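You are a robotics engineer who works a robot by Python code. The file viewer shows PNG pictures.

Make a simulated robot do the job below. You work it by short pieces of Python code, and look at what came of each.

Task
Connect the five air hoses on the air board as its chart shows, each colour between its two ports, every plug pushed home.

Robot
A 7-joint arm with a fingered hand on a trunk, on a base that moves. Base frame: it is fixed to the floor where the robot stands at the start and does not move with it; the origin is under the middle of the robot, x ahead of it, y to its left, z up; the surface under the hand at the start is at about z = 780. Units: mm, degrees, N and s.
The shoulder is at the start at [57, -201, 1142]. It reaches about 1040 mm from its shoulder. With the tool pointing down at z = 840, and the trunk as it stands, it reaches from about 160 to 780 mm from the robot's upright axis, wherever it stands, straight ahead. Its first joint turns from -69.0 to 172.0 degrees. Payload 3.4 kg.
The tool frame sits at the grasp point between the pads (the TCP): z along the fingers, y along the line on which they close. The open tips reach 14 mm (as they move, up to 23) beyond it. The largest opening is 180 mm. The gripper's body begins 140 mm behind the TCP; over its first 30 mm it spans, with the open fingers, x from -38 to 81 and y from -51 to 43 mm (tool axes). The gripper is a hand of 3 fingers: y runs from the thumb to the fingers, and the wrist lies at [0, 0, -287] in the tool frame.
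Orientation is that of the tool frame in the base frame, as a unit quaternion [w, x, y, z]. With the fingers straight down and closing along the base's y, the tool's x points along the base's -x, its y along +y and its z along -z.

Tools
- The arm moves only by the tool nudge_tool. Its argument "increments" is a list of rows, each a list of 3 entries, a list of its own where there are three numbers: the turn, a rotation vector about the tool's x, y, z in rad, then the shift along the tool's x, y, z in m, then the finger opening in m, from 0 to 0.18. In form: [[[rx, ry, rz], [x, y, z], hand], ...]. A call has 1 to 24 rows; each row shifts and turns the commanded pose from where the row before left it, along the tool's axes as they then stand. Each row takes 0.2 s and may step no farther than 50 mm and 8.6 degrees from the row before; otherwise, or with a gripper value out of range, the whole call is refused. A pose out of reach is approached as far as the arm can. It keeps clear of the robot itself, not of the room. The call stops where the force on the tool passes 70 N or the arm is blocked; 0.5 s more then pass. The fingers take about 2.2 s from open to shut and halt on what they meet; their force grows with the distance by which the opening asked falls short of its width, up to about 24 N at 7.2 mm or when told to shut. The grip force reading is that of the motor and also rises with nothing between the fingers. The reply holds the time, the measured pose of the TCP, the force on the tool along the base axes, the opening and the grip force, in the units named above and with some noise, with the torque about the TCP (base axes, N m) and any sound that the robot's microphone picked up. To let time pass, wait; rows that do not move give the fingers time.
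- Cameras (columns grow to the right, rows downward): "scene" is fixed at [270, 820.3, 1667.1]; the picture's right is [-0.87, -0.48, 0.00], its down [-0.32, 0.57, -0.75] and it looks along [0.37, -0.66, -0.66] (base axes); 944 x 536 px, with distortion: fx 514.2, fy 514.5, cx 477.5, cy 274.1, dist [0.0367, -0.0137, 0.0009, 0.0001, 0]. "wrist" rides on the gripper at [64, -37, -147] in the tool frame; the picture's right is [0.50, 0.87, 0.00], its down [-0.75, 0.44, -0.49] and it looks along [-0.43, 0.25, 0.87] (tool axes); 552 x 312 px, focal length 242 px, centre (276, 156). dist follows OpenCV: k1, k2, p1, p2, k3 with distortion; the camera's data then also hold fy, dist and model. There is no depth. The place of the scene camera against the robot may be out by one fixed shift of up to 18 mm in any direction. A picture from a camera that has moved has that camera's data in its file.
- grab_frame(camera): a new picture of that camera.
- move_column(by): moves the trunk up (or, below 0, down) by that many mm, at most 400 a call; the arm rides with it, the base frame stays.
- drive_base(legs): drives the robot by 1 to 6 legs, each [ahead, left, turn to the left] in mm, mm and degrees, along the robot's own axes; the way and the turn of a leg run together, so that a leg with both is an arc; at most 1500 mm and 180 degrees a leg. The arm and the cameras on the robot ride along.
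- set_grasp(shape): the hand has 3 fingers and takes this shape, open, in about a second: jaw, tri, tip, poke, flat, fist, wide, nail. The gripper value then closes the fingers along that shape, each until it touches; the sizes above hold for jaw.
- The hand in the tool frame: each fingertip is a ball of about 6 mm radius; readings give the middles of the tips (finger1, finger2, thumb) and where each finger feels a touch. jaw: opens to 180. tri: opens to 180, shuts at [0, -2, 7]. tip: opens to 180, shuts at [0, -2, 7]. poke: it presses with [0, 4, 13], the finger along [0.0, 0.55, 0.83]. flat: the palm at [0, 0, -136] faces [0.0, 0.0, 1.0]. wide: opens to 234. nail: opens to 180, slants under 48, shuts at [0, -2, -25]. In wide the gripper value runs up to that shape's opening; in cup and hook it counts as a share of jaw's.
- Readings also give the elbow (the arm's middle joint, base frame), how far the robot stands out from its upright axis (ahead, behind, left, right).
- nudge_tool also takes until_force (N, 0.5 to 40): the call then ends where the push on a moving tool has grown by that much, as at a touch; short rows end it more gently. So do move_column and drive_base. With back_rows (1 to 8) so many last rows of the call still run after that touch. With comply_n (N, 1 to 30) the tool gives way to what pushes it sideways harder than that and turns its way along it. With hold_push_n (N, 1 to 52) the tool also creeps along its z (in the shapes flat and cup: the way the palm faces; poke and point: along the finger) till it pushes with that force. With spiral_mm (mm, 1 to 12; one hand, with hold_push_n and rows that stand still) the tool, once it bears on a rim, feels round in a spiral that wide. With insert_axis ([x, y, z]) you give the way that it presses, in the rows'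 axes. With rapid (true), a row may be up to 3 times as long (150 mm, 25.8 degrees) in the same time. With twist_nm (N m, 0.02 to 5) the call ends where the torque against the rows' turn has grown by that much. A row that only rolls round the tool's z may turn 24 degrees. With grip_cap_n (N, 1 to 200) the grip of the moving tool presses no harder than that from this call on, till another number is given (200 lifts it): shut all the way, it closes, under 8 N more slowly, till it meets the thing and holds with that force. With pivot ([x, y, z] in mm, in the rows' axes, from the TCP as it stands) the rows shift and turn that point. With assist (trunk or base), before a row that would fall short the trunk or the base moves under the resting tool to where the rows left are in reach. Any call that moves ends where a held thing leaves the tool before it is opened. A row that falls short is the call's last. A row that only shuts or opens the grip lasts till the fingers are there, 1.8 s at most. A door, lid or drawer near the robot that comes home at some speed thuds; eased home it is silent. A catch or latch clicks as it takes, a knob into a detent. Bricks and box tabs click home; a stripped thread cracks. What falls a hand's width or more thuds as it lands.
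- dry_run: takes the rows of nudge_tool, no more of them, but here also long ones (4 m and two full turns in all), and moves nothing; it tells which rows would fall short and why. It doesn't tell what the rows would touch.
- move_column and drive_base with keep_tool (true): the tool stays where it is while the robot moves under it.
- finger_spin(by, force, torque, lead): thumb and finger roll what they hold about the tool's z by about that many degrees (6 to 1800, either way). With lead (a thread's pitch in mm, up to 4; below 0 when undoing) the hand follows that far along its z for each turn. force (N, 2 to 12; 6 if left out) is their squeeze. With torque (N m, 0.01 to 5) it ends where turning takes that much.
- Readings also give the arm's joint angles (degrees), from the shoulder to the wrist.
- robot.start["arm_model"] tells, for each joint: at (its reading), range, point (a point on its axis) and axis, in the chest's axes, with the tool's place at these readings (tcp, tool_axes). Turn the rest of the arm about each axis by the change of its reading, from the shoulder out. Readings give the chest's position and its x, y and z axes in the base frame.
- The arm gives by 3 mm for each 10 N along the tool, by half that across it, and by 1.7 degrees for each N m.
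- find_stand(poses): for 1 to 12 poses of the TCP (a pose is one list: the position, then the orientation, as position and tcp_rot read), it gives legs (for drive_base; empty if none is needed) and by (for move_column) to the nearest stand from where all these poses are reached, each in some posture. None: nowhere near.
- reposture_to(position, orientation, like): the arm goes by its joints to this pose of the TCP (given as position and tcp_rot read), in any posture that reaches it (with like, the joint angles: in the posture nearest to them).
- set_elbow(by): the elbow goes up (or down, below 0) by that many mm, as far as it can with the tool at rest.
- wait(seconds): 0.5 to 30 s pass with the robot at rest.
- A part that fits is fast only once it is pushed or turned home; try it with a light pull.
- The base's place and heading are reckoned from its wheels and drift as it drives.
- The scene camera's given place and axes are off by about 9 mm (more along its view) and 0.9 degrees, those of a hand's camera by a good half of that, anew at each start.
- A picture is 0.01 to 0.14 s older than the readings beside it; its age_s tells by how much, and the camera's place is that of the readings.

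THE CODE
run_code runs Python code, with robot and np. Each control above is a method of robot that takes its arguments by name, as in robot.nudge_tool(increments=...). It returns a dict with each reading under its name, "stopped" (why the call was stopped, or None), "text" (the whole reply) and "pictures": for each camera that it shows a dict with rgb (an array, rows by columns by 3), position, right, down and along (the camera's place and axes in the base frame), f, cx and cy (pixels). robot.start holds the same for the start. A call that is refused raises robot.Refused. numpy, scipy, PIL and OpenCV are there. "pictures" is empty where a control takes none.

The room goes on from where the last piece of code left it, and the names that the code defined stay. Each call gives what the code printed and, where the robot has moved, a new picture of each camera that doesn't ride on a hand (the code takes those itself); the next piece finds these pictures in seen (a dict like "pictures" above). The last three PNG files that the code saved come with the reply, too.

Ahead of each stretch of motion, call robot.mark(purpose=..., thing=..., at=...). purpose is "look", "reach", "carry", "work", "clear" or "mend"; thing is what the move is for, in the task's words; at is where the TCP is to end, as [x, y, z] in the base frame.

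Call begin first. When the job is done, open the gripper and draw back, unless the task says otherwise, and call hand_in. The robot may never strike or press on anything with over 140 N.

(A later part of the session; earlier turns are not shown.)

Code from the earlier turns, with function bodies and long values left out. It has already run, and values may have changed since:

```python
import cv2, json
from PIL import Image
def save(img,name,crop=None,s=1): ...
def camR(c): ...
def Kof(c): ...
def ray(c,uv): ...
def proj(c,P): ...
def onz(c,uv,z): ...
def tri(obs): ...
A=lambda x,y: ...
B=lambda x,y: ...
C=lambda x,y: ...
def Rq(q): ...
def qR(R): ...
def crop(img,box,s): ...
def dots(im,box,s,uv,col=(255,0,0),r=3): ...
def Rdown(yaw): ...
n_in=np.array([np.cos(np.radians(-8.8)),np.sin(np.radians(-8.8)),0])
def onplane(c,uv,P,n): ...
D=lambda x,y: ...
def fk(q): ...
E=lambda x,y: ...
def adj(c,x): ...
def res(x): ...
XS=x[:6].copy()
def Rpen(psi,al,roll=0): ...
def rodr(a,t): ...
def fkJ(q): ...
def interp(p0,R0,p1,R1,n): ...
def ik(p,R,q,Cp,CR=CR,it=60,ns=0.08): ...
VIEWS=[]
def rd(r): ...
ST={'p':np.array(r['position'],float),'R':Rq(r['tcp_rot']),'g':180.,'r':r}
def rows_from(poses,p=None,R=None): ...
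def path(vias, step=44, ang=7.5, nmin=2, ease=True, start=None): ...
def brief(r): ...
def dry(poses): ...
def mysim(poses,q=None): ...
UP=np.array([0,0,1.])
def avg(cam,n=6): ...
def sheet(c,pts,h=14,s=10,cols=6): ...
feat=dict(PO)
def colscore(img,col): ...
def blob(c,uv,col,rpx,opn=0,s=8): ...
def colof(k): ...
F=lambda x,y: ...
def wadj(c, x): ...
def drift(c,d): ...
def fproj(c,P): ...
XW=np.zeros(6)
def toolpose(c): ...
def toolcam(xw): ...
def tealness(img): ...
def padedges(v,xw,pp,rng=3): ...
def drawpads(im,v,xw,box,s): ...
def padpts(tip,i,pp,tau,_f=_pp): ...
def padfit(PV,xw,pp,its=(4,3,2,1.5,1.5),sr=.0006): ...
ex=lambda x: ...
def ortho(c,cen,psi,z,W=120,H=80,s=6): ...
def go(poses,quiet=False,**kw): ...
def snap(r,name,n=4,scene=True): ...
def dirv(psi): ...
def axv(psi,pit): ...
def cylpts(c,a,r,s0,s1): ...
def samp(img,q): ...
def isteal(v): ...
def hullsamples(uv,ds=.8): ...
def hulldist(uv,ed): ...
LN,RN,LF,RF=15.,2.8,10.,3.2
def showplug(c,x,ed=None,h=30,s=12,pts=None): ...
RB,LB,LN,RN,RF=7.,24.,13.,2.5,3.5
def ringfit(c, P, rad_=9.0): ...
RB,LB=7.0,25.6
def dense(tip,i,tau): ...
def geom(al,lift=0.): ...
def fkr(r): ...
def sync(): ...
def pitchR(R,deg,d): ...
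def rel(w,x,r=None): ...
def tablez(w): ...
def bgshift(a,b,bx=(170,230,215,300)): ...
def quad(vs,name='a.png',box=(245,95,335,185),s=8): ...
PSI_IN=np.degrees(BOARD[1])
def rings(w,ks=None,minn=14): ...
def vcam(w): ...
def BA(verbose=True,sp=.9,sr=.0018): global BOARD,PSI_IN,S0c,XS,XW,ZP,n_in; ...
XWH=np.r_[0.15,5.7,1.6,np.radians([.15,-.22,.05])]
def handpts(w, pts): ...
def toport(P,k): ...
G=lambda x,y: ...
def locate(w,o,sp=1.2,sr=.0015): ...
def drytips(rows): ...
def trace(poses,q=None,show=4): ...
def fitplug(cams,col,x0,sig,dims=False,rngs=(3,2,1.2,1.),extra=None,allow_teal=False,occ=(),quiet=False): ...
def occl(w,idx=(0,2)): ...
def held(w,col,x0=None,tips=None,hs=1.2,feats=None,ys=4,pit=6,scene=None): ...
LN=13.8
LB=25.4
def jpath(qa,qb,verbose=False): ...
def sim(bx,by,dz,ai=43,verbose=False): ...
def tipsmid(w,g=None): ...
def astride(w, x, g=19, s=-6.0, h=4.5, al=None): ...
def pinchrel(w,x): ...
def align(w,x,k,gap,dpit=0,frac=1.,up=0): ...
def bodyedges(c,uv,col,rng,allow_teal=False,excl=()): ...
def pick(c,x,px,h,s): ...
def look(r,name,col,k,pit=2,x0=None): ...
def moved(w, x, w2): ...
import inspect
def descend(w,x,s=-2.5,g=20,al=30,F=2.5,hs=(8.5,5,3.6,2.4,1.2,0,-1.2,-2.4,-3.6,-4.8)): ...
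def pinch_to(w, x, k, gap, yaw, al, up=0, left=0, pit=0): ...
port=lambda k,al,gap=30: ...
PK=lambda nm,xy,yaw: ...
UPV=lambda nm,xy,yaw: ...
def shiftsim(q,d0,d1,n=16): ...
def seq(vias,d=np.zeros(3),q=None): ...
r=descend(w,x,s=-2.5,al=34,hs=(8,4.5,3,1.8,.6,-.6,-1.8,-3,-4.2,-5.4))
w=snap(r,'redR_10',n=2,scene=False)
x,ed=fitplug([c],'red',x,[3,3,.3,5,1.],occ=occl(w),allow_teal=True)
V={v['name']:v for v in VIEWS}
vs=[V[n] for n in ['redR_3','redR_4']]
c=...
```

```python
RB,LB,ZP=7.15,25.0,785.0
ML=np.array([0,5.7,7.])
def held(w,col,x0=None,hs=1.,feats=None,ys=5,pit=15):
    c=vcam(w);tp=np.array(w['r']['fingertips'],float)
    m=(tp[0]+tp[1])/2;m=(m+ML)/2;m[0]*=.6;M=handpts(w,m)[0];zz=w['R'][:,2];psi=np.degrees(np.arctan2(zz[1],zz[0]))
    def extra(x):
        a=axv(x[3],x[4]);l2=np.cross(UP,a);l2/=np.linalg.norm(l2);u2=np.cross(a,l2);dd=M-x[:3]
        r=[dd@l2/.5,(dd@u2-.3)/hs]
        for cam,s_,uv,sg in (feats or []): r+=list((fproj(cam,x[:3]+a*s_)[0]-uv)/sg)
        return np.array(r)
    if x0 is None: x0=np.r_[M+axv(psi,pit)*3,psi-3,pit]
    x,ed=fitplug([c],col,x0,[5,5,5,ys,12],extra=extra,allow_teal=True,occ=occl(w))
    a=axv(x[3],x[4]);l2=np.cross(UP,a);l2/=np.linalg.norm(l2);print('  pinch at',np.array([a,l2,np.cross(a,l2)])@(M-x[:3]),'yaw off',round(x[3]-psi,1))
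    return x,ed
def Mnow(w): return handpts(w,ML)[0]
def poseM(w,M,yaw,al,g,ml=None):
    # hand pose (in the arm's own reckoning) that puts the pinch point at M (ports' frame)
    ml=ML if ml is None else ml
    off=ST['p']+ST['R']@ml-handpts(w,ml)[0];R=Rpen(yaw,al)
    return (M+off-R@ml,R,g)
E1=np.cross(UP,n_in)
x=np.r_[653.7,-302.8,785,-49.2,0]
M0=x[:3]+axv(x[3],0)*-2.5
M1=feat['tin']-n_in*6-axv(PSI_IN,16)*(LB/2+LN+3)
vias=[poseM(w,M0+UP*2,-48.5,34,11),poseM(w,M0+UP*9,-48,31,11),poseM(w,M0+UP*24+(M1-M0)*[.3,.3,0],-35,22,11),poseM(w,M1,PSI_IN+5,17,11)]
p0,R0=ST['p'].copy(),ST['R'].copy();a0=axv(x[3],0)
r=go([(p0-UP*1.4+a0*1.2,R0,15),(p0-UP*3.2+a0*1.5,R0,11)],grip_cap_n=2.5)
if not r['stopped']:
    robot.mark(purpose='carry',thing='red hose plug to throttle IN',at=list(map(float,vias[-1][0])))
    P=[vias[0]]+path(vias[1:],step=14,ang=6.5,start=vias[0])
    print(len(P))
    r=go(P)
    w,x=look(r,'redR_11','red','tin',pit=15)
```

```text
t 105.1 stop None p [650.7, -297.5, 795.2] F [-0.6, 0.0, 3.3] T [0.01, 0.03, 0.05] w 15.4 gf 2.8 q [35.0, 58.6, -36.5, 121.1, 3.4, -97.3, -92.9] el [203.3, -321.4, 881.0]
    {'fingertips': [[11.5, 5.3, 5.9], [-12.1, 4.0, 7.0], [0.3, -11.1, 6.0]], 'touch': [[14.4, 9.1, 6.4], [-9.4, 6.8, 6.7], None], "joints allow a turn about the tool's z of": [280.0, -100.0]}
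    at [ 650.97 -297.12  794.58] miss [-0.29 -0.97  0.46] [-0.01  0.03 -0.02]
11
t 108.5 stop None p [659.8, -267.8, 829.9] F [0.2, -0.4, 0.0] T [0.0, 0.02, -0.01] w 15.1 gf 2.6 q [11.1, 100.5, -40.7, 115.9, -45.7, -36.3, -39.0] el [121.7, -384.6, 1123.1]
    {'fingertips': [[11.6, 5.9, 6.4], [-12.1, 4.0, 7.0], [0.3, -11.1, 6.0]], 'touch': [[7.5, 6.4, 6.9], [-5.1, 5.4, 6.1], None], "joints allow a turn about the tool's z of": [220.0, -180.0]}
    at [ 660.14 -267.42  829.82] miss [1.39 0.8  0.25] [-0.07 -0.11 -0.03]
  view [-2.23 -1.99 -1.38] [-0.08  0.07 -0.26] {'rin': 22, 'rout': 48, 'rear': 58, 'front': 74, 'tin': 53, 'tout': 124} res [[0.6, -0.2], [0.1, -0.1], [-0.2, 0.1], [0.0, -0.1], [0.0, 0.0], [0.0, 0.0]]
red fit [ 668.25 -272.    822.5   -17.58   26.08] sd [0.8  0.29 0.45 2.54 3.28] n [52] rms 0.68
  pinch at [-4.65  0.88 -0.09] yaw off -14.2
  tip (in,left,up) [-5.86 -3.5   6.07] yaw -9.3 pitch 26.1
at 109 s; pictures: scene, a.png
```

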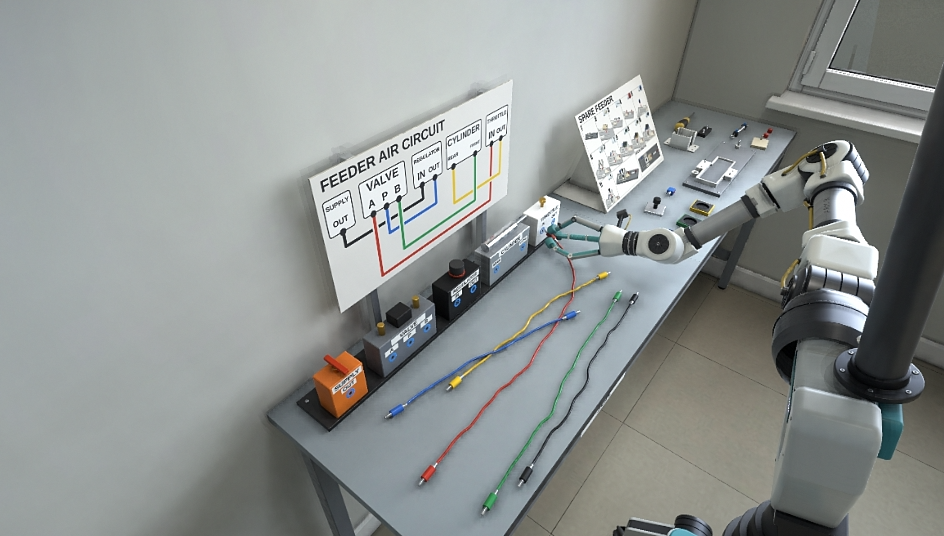

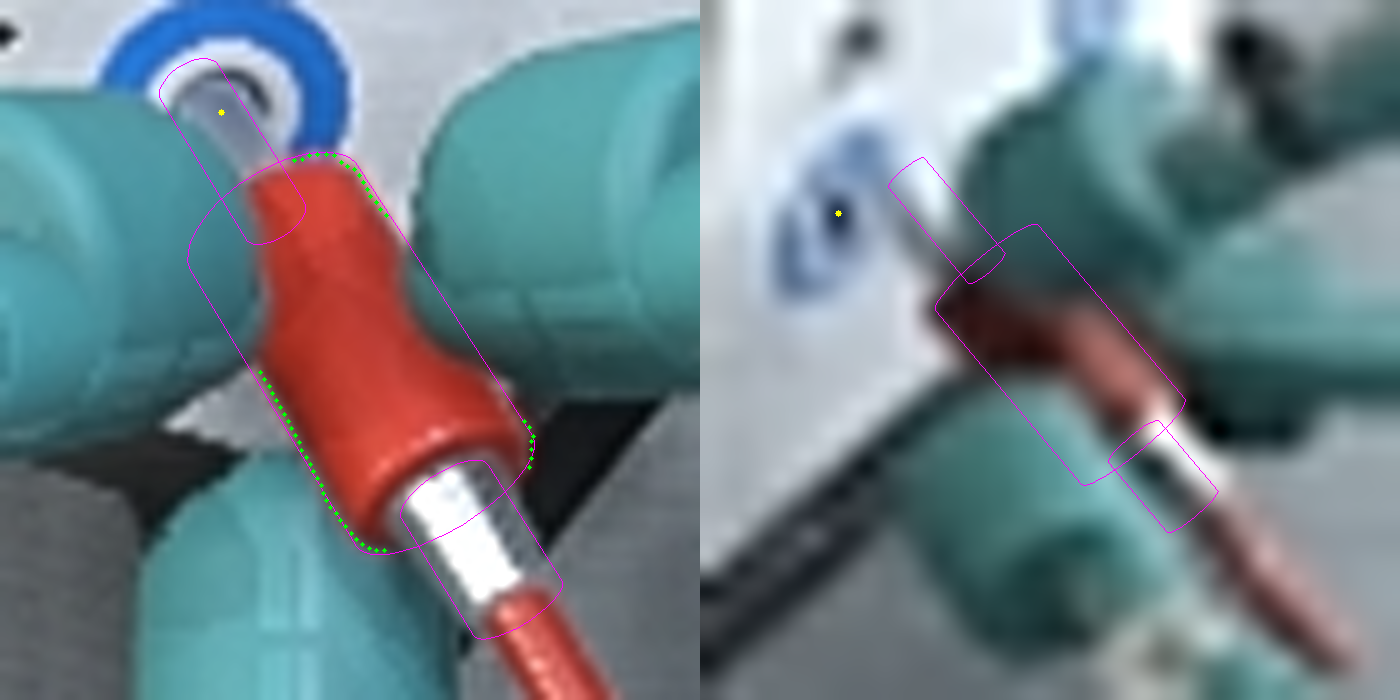

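```python
w=snap(r,'redR_11b',n=4,scene=False);w['S']=adj(avg('scene',6),XS);locate(w,rings(w))
x,ed=held(w,'red',x0=x)
from PIL import ImageDraw
def zoom(c,uv,h=16,s=24,x=None,pts=None,grid=4):
    u,v=np.round(uv).astype(int);box=(u-h,v-h,u+h,v+h);im=crop(c['rgb'],box,s).copy()
    if x is not None:
        a=axv(x[3],x[4])
        for r_,s0,s1 in((RB,-LB/2,LB/2),(RN,LB/2,LB/2+LN),(RF,-LB/2-LF,-LB/2)):
            q=fproj(c,cylpts(x[:3],a,r_,s0,s1));cv2.polylines(im,[cv2.convexHull((((q-box[:2])+.5)*s-.5).astype(np.int32))],True,(255,0,255),1)
    if pts is not None: dots(im,box,s,fproj(c,pts),(255,255,0),3)
    I=Image.fromarray(im);d=ImageDraw.Draw(I)
    for k in range(box[0],box[2]):
        if k%grid==0: X=(k-box[0]+.5)*s;d.line([X,0,X,8],fill=(255,255,0));d.text((X+2,8),str(k),fill=(255,128,0))
    for k in range(box[1],box[3]):
        if k%grid==0: Y=(k-box[1]+.5)*s;d.line([0,Y,8,Y],fill=(255,255,0));d.text((10,Y-5),str(k),fill=(255,128,0))
    return np.array(I)
c=vcam(w);a=axv(x[3],x[4])
Image.fromarray(np.hstack([zoom(c,fproj(c,x[:3]+a*20)[0],14,25),zoom(c,fproj(c,x[:3]-a*18)[0],14,25)])).save('a.png')
Image.fromarray(zoom(w['S'],fproj(w['S'],x[:3])[0],20,20,pts=np.array([feat['tin'],feat['tout']]))).save('b.png')
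print(fproj(c,x[:3]+a*(LB/2+LN)),fproj(c,x[:3]-a*(LB/2+LF)),robot.grab_frame(camera='wrist').get('clock'))
```

```text
view [-2.25 -1.98 -1.37] [-0.09  0.07 -0.26] {'rin': 22, 'rout': 47, 'rear': 58, 'front': 74, 'tin': 53, 'tout': 124} res [[0.6, -0.2], [0.2, -0.1], [-0.2, 0.1], [-0.0, -0.1], [0.0, 0.0], [0.0, 0.0]]
red fit [ 668.25 -271.98  822.48  -18.21   26.93] sd [0.74 0.27 0.42 2.32 2.99] n [53] rms 0.61
  pinch at [-4.65  0.81  0.01] yaw off -14.8
[[263.3 102.6]] [[296.45 155.58]] None
at 109 s; pictures: a.png, b.png
```

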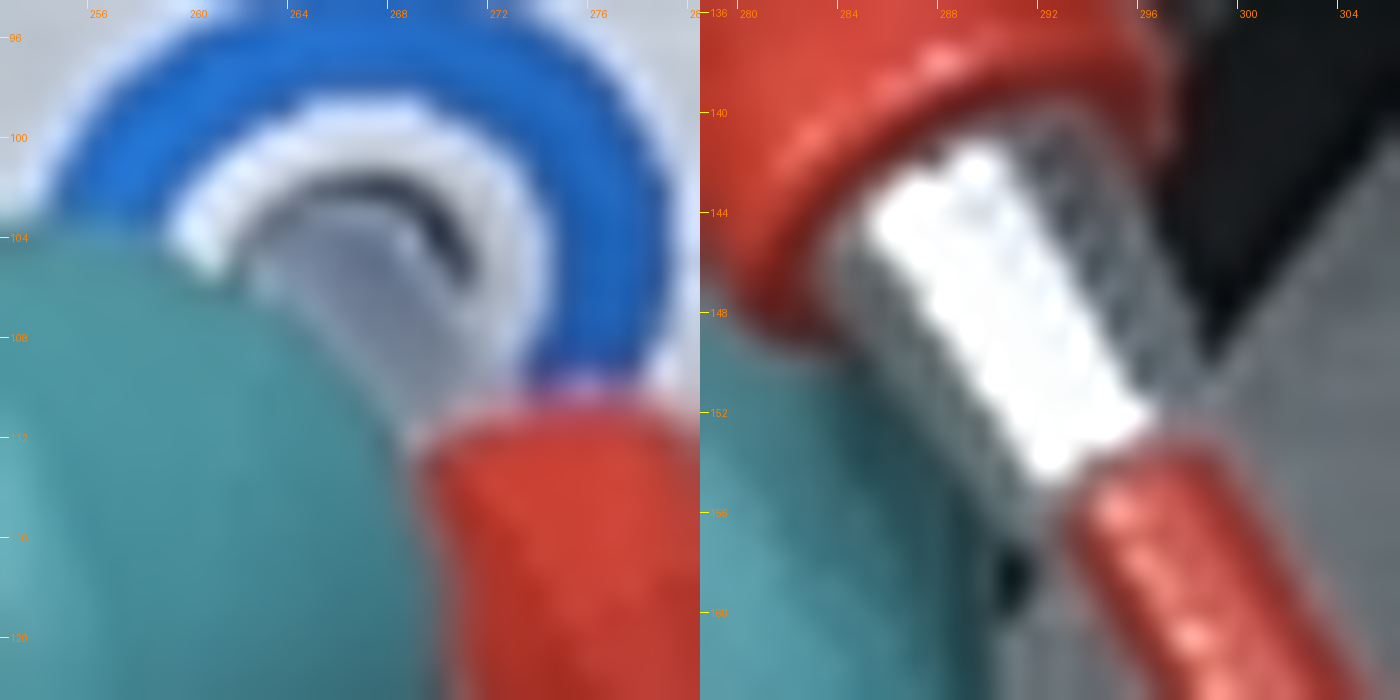

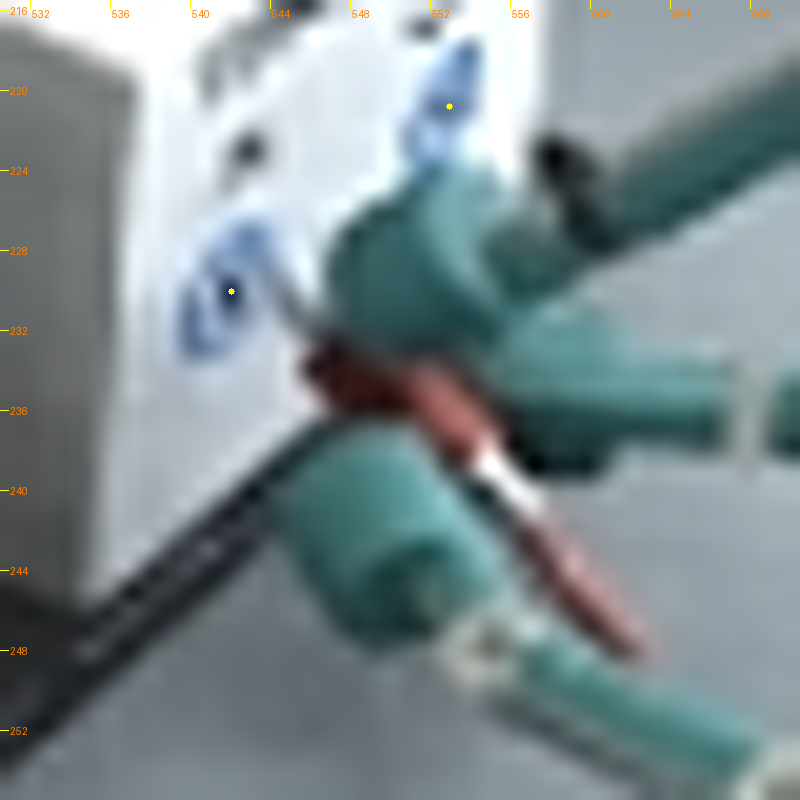

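```python
ST_,SJ=LB/2+LN,-LB/2-LF
def rep(x,k):
    tip=x[:3]+axv(*x[3:5])*ST_;print('  tip (in,left,up)',toport(tip,k),'yaw',round(x[3]-PSI_IN,1),'pitch',round(x[4],1))
f1=[(c,ST_,np.array([265.5,104.5]),.3),(c,SJ,np.array([296.8,155.3]),.5)]
x1,ed=held(w,'red',x0=x,feats=f1);rep(x1,'tin')
print([fproj(w['S'],x1[:3]+axv(*x1[3:5])*s_)[0] for s_ in (ST_,19.5,SJ)])
f2=f1+[(w['S'],19.5,np.array([545.6,230.6]),.5),(w['S'],SJ,np.array([557,241.3]),.5)]
x2,ed=held(w,'red',x0=x1,feats=f2);rep(x2,'tin')
Image.fromarray(np.hstack([showplug(c,x2,ed[0],35,10,pts=feat['tin']),showplug(w['S'],x2,None,14,25,pts=feat['tin'])])).save('a.png')
```

```text
red fit [ 667.85 -272.04  822.39  -15.05   21.83] sd [0.9  0.35 0.55 0.8  1.13] n [52] rms 0.79
  pinch at [-4.21  1.2  -0.48] yaw off -11.7
  tip (in,left,up) [-5.32 -2.66  4.18] yaw -6.7 pitch 21.8
[array([544.38, 229.08]), array([546.1, 230.8]), array([556.83, 241.57])]
red fit [ 667.8  -272.07  822.43  -14.87   21.57] sd [0.65 0.25 0.4  0.64 0.97] n [52] rms 0.77
  pinch at [-4.19  1.26 -0.55] yaw off -11.5
  tip (in,left,up) [-5.31 -2.63  4.11] yaw -6.5 pitch 21.6
at 109 s; pictures: a.png
```

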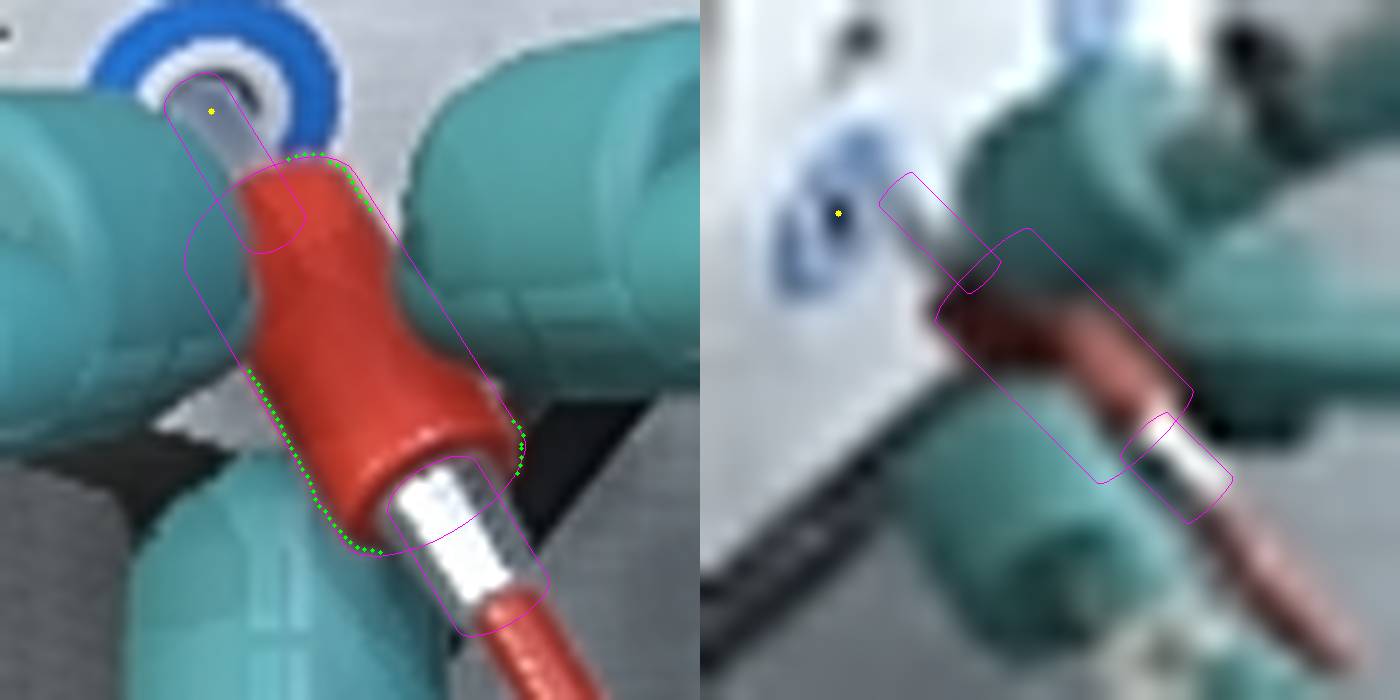

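```python
x=x2
B3=np.array([n_in,E1,UP])
t0=toport(x[:3]+axv(*x[3:5])*ST_,'tin');p0,R0=ST['p'].copy(),ST['R'].copy()
tg=[(-4.3,-1.2,1.8),(-3,0,0),(-1.8,0,-.1),(-.6,0,-.1),(.6,0,0),(1.8,0,.2),(3,0,.5)]
P=[(p0+B3.T@(np.array(t)-t0),R0,11) for t in tg]
robot.mark(purpose='work',thing='red hose plug into throttle IN',at=list(map(float,P[-1][0])))
r=go(P,until_force=1.8)
def look2(r,name,col,k,x0,feats=None,n=3):
    w=snap(r,name,n=n,scene=False);w['S']=adj(avg('scene',n),XS);locate(w,rings(w))
    x,ed=held(w,col,x0=x0,feats=feats);rep(x,k);c=vcam(w)
    Image.fromarray(np.hstack([showplug(c,x,ed[0],35,10,pts=feat[k]),showplug(w['S'],x,None,14,25,pts=feat[k])])).save('a.png')
    a=axv(x[3],x[4]);Image.fromarray(np.hstack([zoom(c,fproj(c,x[:3]+a*20)[0],14,25),zoom(c,fproj(c,x[:3]-a*18)[0],14,25)])).save('b.png')
    return w,x
w,x=look2(r,'redR_12','red','tin',moved(w,x,None))
```

```text
t 110.7 stop None p [667.3, -265.9, 824.9] F [-0.4, 0.5, -0.7] T [0.0, -0.01, -0.02] w 15.4 gf 2.4 q [10.5, 98.1, -38.8, 115.0, -44.1, -35.4, -42.2] el [121.6, -386.3, 1106.5]
    {'fingertips': [[11.6, 5.9, 6.4], [-12.1, 4.0, 7.0], [0.3, -11.1, 6.0]], 'touch': [[7.3, 4.8, 6.9], [-7.6, 4.5, 5.9], None], "joints allow a turn about the tool's z of": [220.0, -180.0]}
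    at [ 666.62 -265.75  825.14] miss [-2.12  0.27 -1.07] [-0.02 -0.06  0.  ]
  view [-0.04 -2.12 -1.3 ] [-0.05  0.04 -0.27] {'rin': 15, 'rout': 41, 'rear': 59, 'front': 76, 'tin': 56, 'tout': 131} res [[-0.0, -0.1], [0.5, -0.1], [-0.2, 0.0], [0.0, -0.0], [0.0, 0.1], [-0.0, -0.0]]
red fit [ 674.31 -270.49  818.19  -17.29   27.07] sd [0.92 0.35 0.56 2.73 3.67] n [55] rms 0.85
  pinch at [-3.11  1.22 -0.64] yaw off -13.9
  tip (in,left,up) [-0.26 -0.98  2.17] yaw -9.0 pitch 27.1
at 111 s; pictures: scene, a.png, b.png
```

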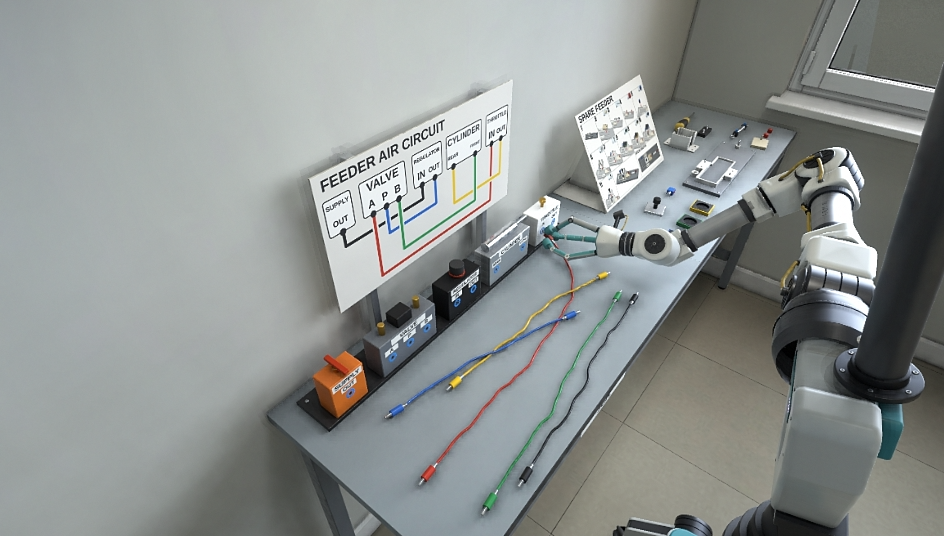

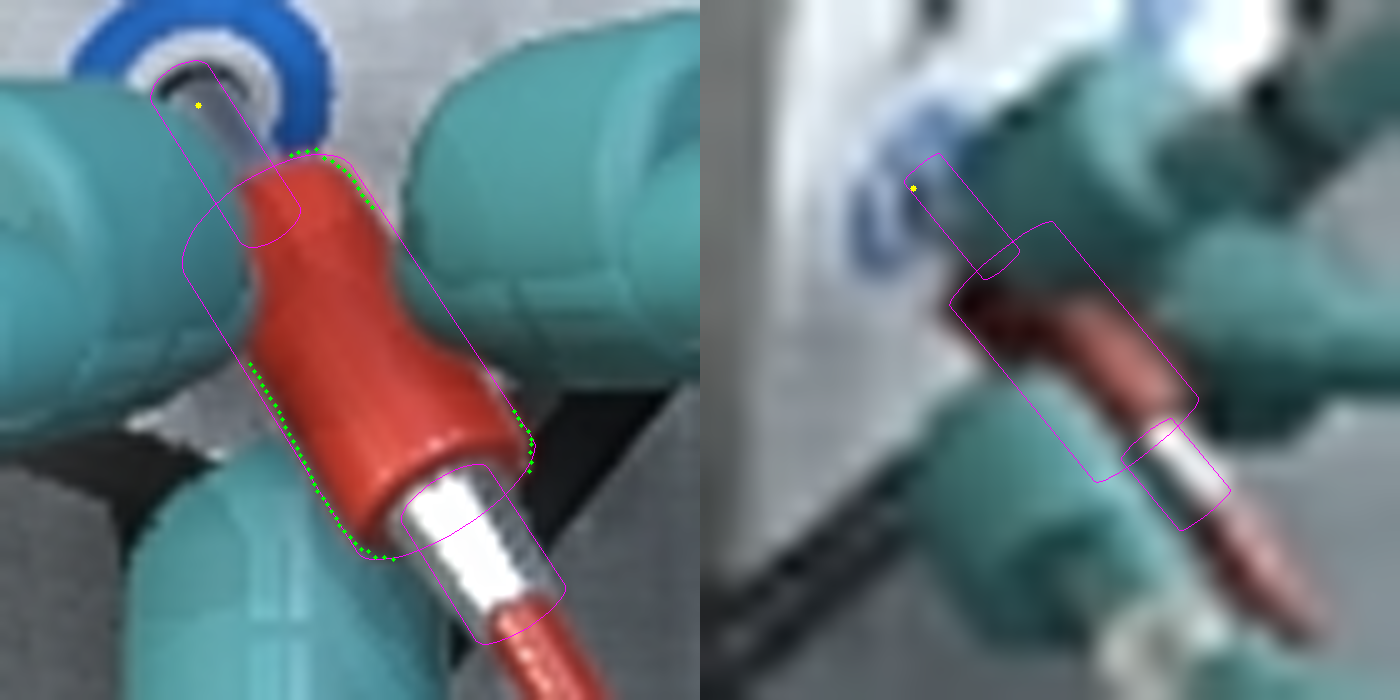

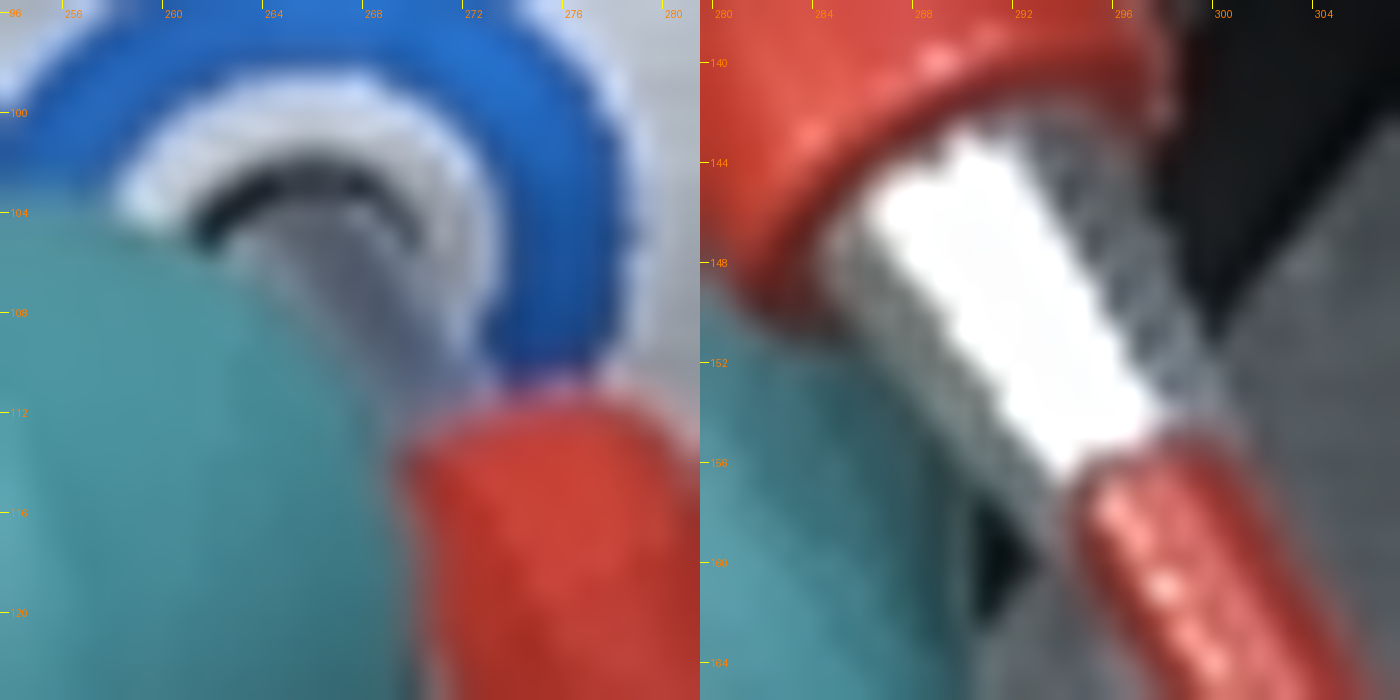

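```python
f1=[(vcam(w),ST_,np.array([266.0,105.2]),.4),(vcam(w),SJ,np.array([297.7,156.8]),.5)]
x,ed=held(w,'red',x0=x,feats=f1);rep(x,'tin')
p0,R0=ST['p'].copy(),ST['R'].copy()
P=[(p0+B3.T@np.array(t),R0,11) for t in [(0,-.4,1.5),(0,-1,3.5),(0,-1.6,5.5),(0,-2.1,7.5)]]
r=go(P,until_force=2.5)
w,x=look2(r,'redR_13','red','tin',moved(w,x,None)-[0,0,0,0,8])
```

```text
red fit [ 674.03 -270.56  818.14  -15.48   23.67] sd [0.97 0.38 0.6  0.91 1.44] n [53] rms 1.0
  pinch at [-2.78  1.44 -0.89] yaw off -12.1
  tip (in,left,up) [ 0.24 -0.44  0.71] yaw -7.2 pitch 23.7
t 112.5 stop stopped in row 4: the held thing left the tool; the commanded pose is now the measured one p [666.5, -266.4, 826.5] F [0.8, 0.3, 0.2] T [0.02, -0.04, 0.02] w 15.5 gf 2.6 q [10.6, 98.4, -38.9, 115.1, -44.0, -35.4, -42.1] el [120.9, -386.5, 1108.2]
    {'fingertips': [[11.6, 5.9, 6.4], [-10.1, 5.0, 7.1], [0.3, -11.1, 6.0]], 'touch': [[7.8, 5.2, 6.5], [-7.1, 5.1, 6.6], None], "joints allow a turn about the tool's z of": [220.0, -180.0], 'stopped in row 4': 'the held thing left the tool; the commanded pose is now the measured one'}
    at [ 667.11 -266.22  826.3 ] miss [ 0.79  1.6  -6.34] [-0.05  0.02  0.04]
  view [-1.99 -2.12 -0.83] [ 0.05  0.03 -0.34] {'rin': 16, 'rout': 44, 'rear': 59, 'front': 76, 'tin': 52, 'tout': 130} res [[0.1, -0.2], [0.3, -0.1], [-0.2, 0.1], [0.0, -0.1], [0.0, 0.1], [0.0, -0.0]]
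red fit [ 674.22 -270.73  818.98  -17.05   24.2 ] sd [0.84 0.32 0.51 2.29 3.22] n [54] rms 0.8
  pinch at [-2.9   0.7  -0.59] yaw off -13.7
  tip (in,left,up) [ 0.26 -1.22  1.78] yaw -8.7 pitch 24.2
at 113 s; pictures: scene, a.png, b.png
```

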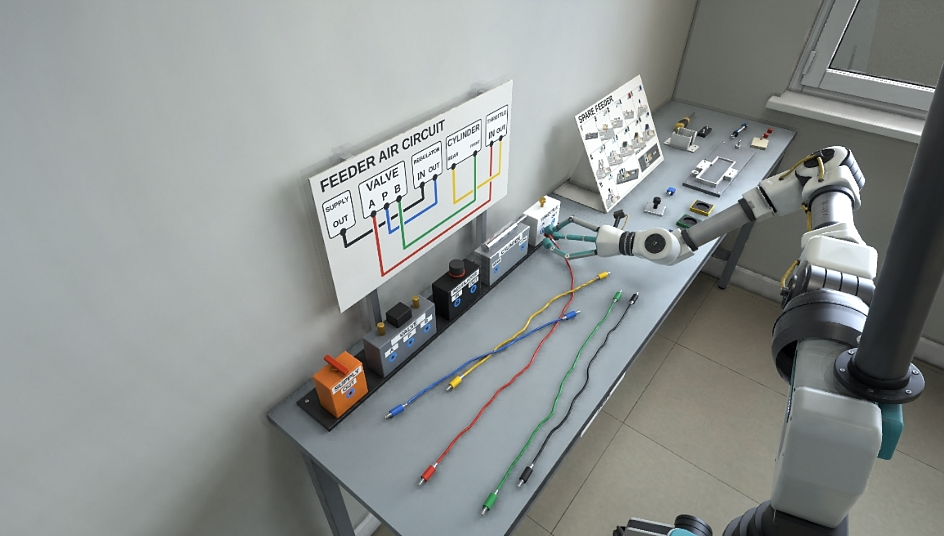

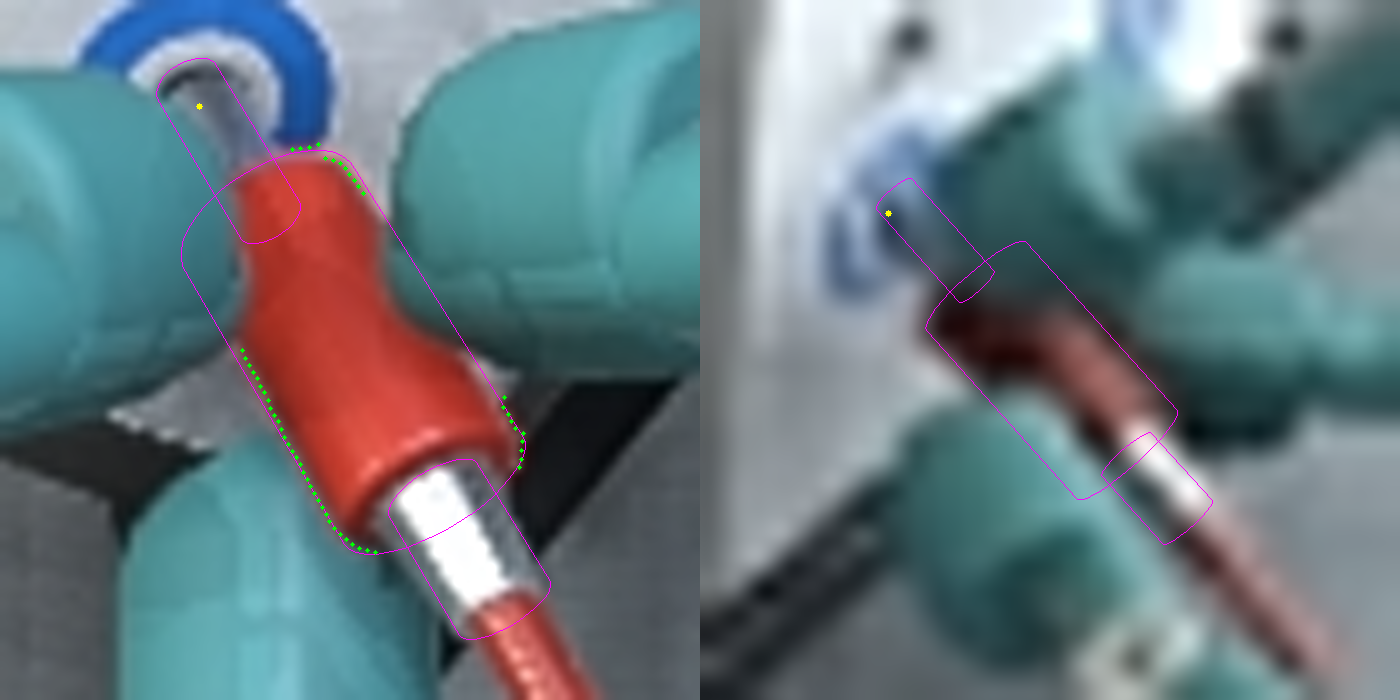

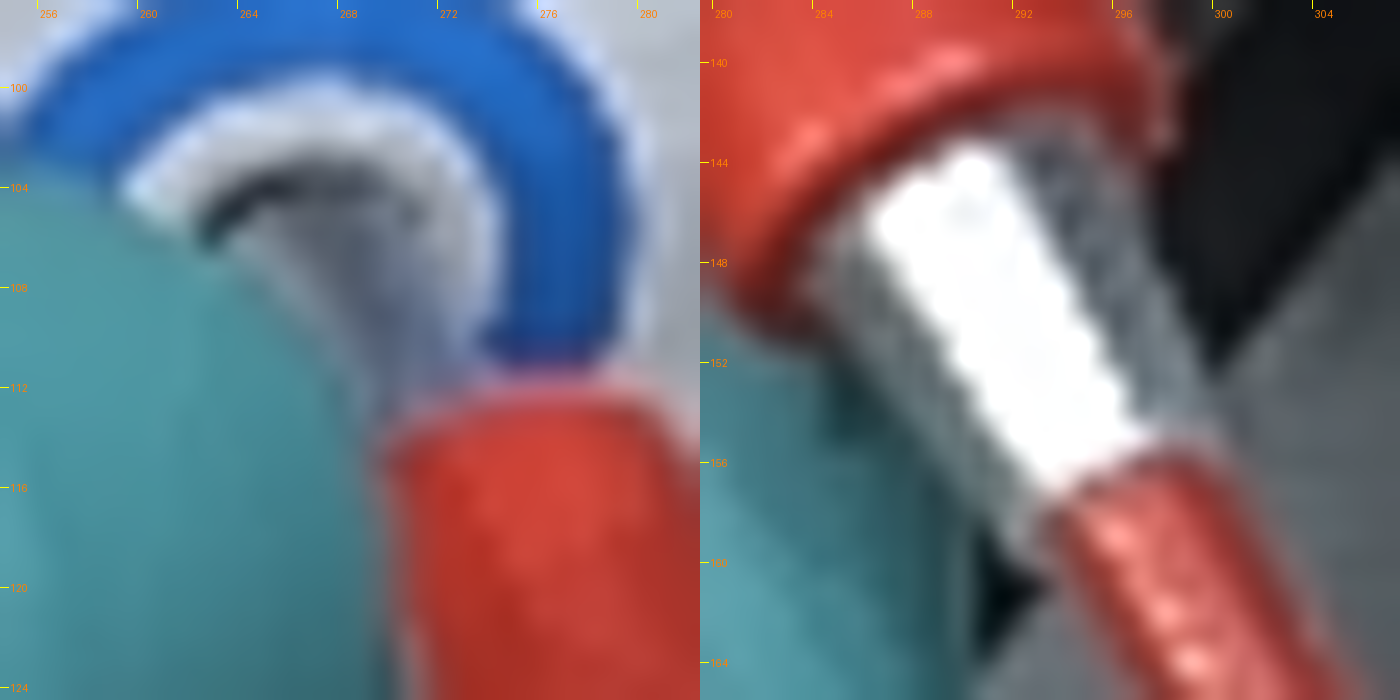

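```python
p0,R0=ST['p'].copy(),ST['R'].copy()
P=[(p0+B3.T@np.array(t),R0,11) for t in [(0.3,-.5,2),(0.5,-1.2,4.5),(.5,-2,7),(.5,-2.2,8)]]
r=go(P)
w,x=look2(r,'redR_14','red','tin',moved(w,x,None)-[0,0,0,0,10])
```

```text
t 114.1 stop None p [666.1, -269.1, 835.7] F [0.1, 0.2, -0.2] T [-0.03, -0.03, -0.01] w 15.9 gf 2.6 q [11.1, 100.1, -39.3, 115.6, -43.9, -35.2, -40.8] el [120.0, -385.4, 1119.3]
    {'fingertips': [[11.6, 5.9, 6.4], [-11.8, 4.4, 7.0], [0.3, -11.1, 6.0]], 'touch': [[6.9, 5.6, 7.2], [-6.5, 5.0, 5.5], None], "joints allow a turn about the tool's z of": [220.0, -180.0]}
    at [ 665.93 -268.59  835.32] miss [-1.36 -0.11  1.02] [ 0.06  0.04 -0.02]
  view [-0.86 -1.32 -0.59] [-0.13  0.04 -0.31] {'rin': 33, 'rout': 53, 'rear': 58, 'front': 73, 'tin': 35, 'tout': 124} res [[0.4, -0.1], [0.2, 0.0], [-0.3, 0.0], [-0.1, -0.1], [0.0, -0.0], [0.1, 0.0]]
red fit [ 673.66 -271.34  825.62  -14.5     5.14] sd [0.69 0.26 0.39 1.24 1.45] n [54] rms 0.76
  pinch at [-2.44  0.21  0.9 ] yaw off -11.2
  tip (in,left,up) [ 2.13 -1.09 -0.01] yaw -6.2 pitch 5.1
at 114 s; pictures: scene, a.png, b.png
```

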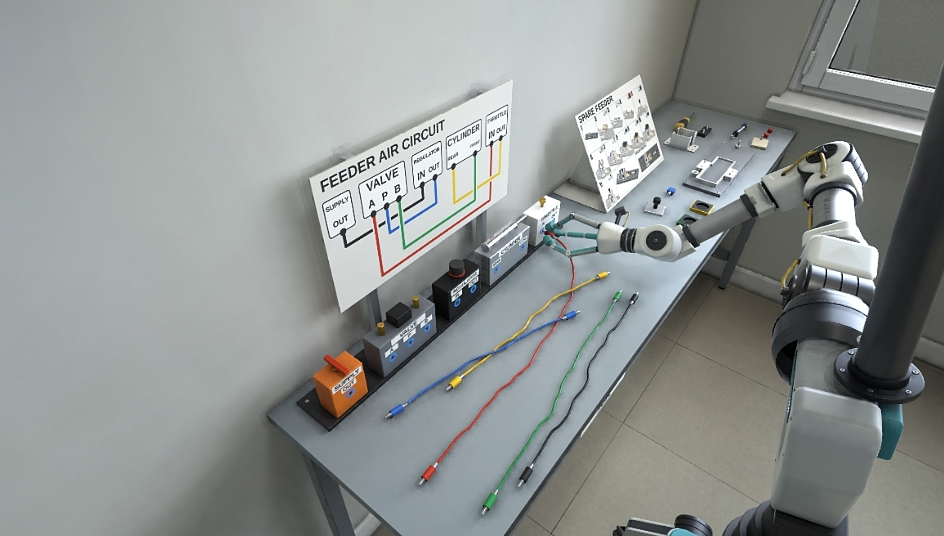

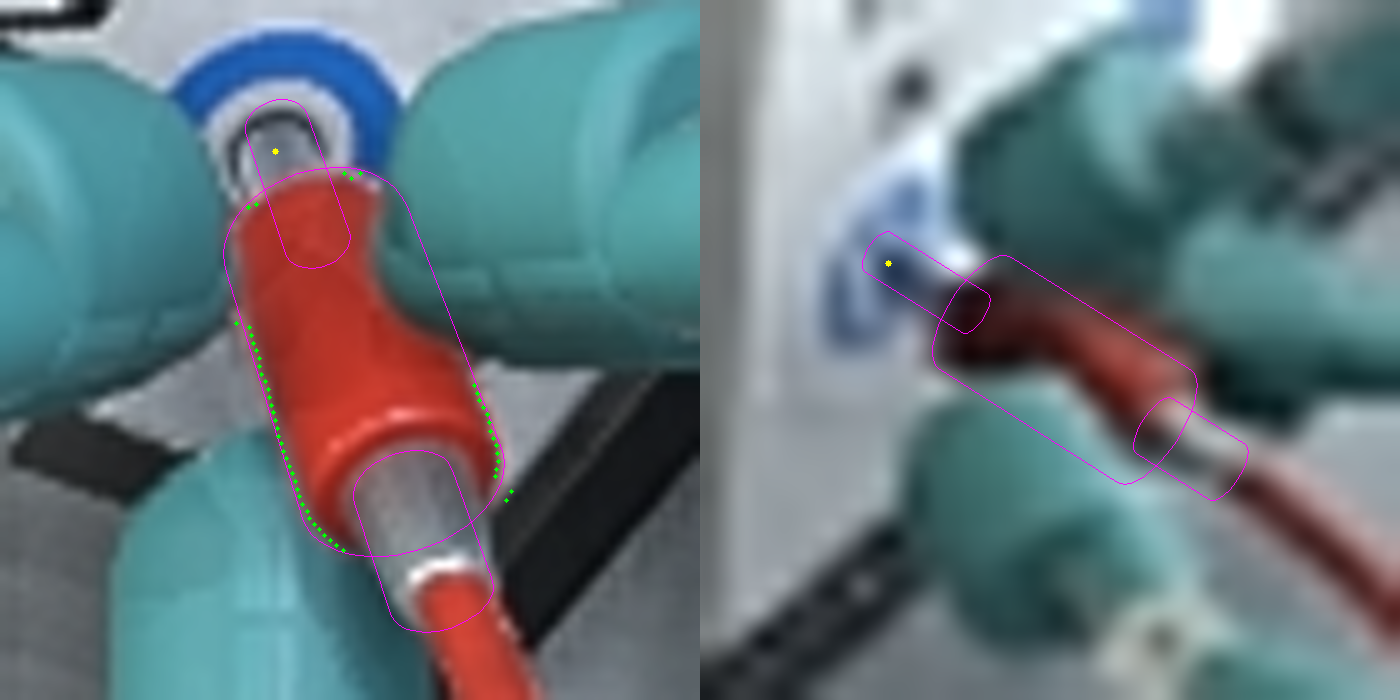

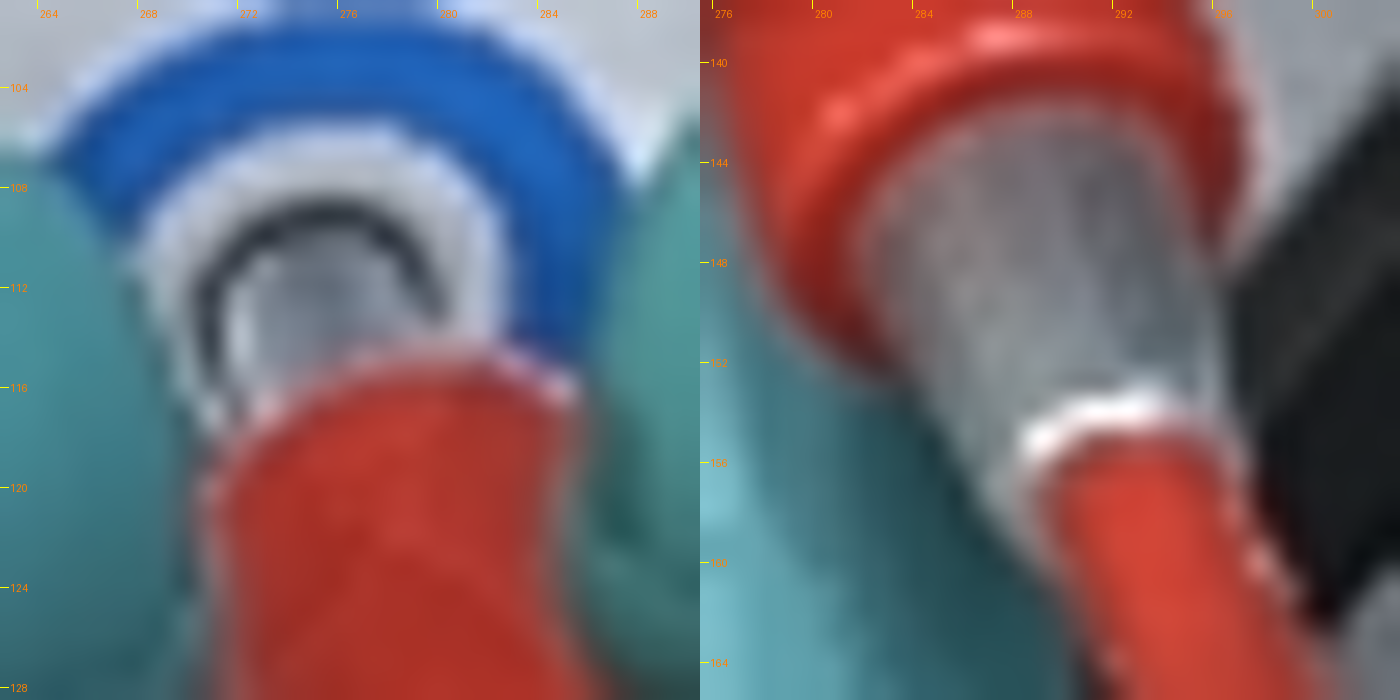

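```python
p0,R0=ST['p'].copy(),ST['R'].copy()
P=[(p0+B3.T@np.array(t),R0,11) for t in [(1,-.8,.5),(2.5,-1.6,1),(4,-1.8,1),(5.5,-1.8,1),(7,-1.8,1)]]
r=go(P,until_force=3)
x0=moved(w,x,None);x0[3]+=3;x0[4]=2
w,x=look2(r,'redR_15','red','tin',x0)
```

```text
t 115.6 stop None p [672.8, -271.3, 835.0] F [-1.7, 1.5, 0.4] T [0.01, -0.02, -0.01] w 15.8 gf 2.3 q [11.1, 99.0, -38.0, 114.3, -43.3, -33.7, -41.9] el [120.8, -386.5, 1113.6]
    {'fingertips': [[11.4, 5.8, 6.1], [-11.8, 4.4, 7.0], [0.3, -11.1, 6.0]], 'touch': [[5.7, 6.6, 6.8], [-7.1, 5.6, 7.6], None], "joints allow a turn about the tool's z of": [220.0, -180.0]}
    at [ 673.17 -271.6   834.97] miss [ 0.58 -0.23 -1.35] [-0.   -0.02  0.04]
  view [-1.1  -1.34 -0.36] [-0.09  0.03 -0.28] {'rin': 16, 'rout': 53, 'rear': 58, 'front': 74, 'tin': 26, 'tout': 126} res [[0.0, -0.0], [0.3, -0.0], [-0.3, 0.1], [-0.1, -0.0], [0.1, -0.2], [0.1, 0.0]]
red fit [ 672.72 -273.79  822.94  -11.79   15.59] sd [0.89 0.35 0.55 1.79 2.46] n [73] rms 0.71
  pinch at [6.76 0.84 1.94] yaw off -8.5
  tip (in,left,up) [ 0.79 -2.36  2.02] yaw -3.5 pitch 15.6
at 116 s; pictures: scene, a.png, b.png
```

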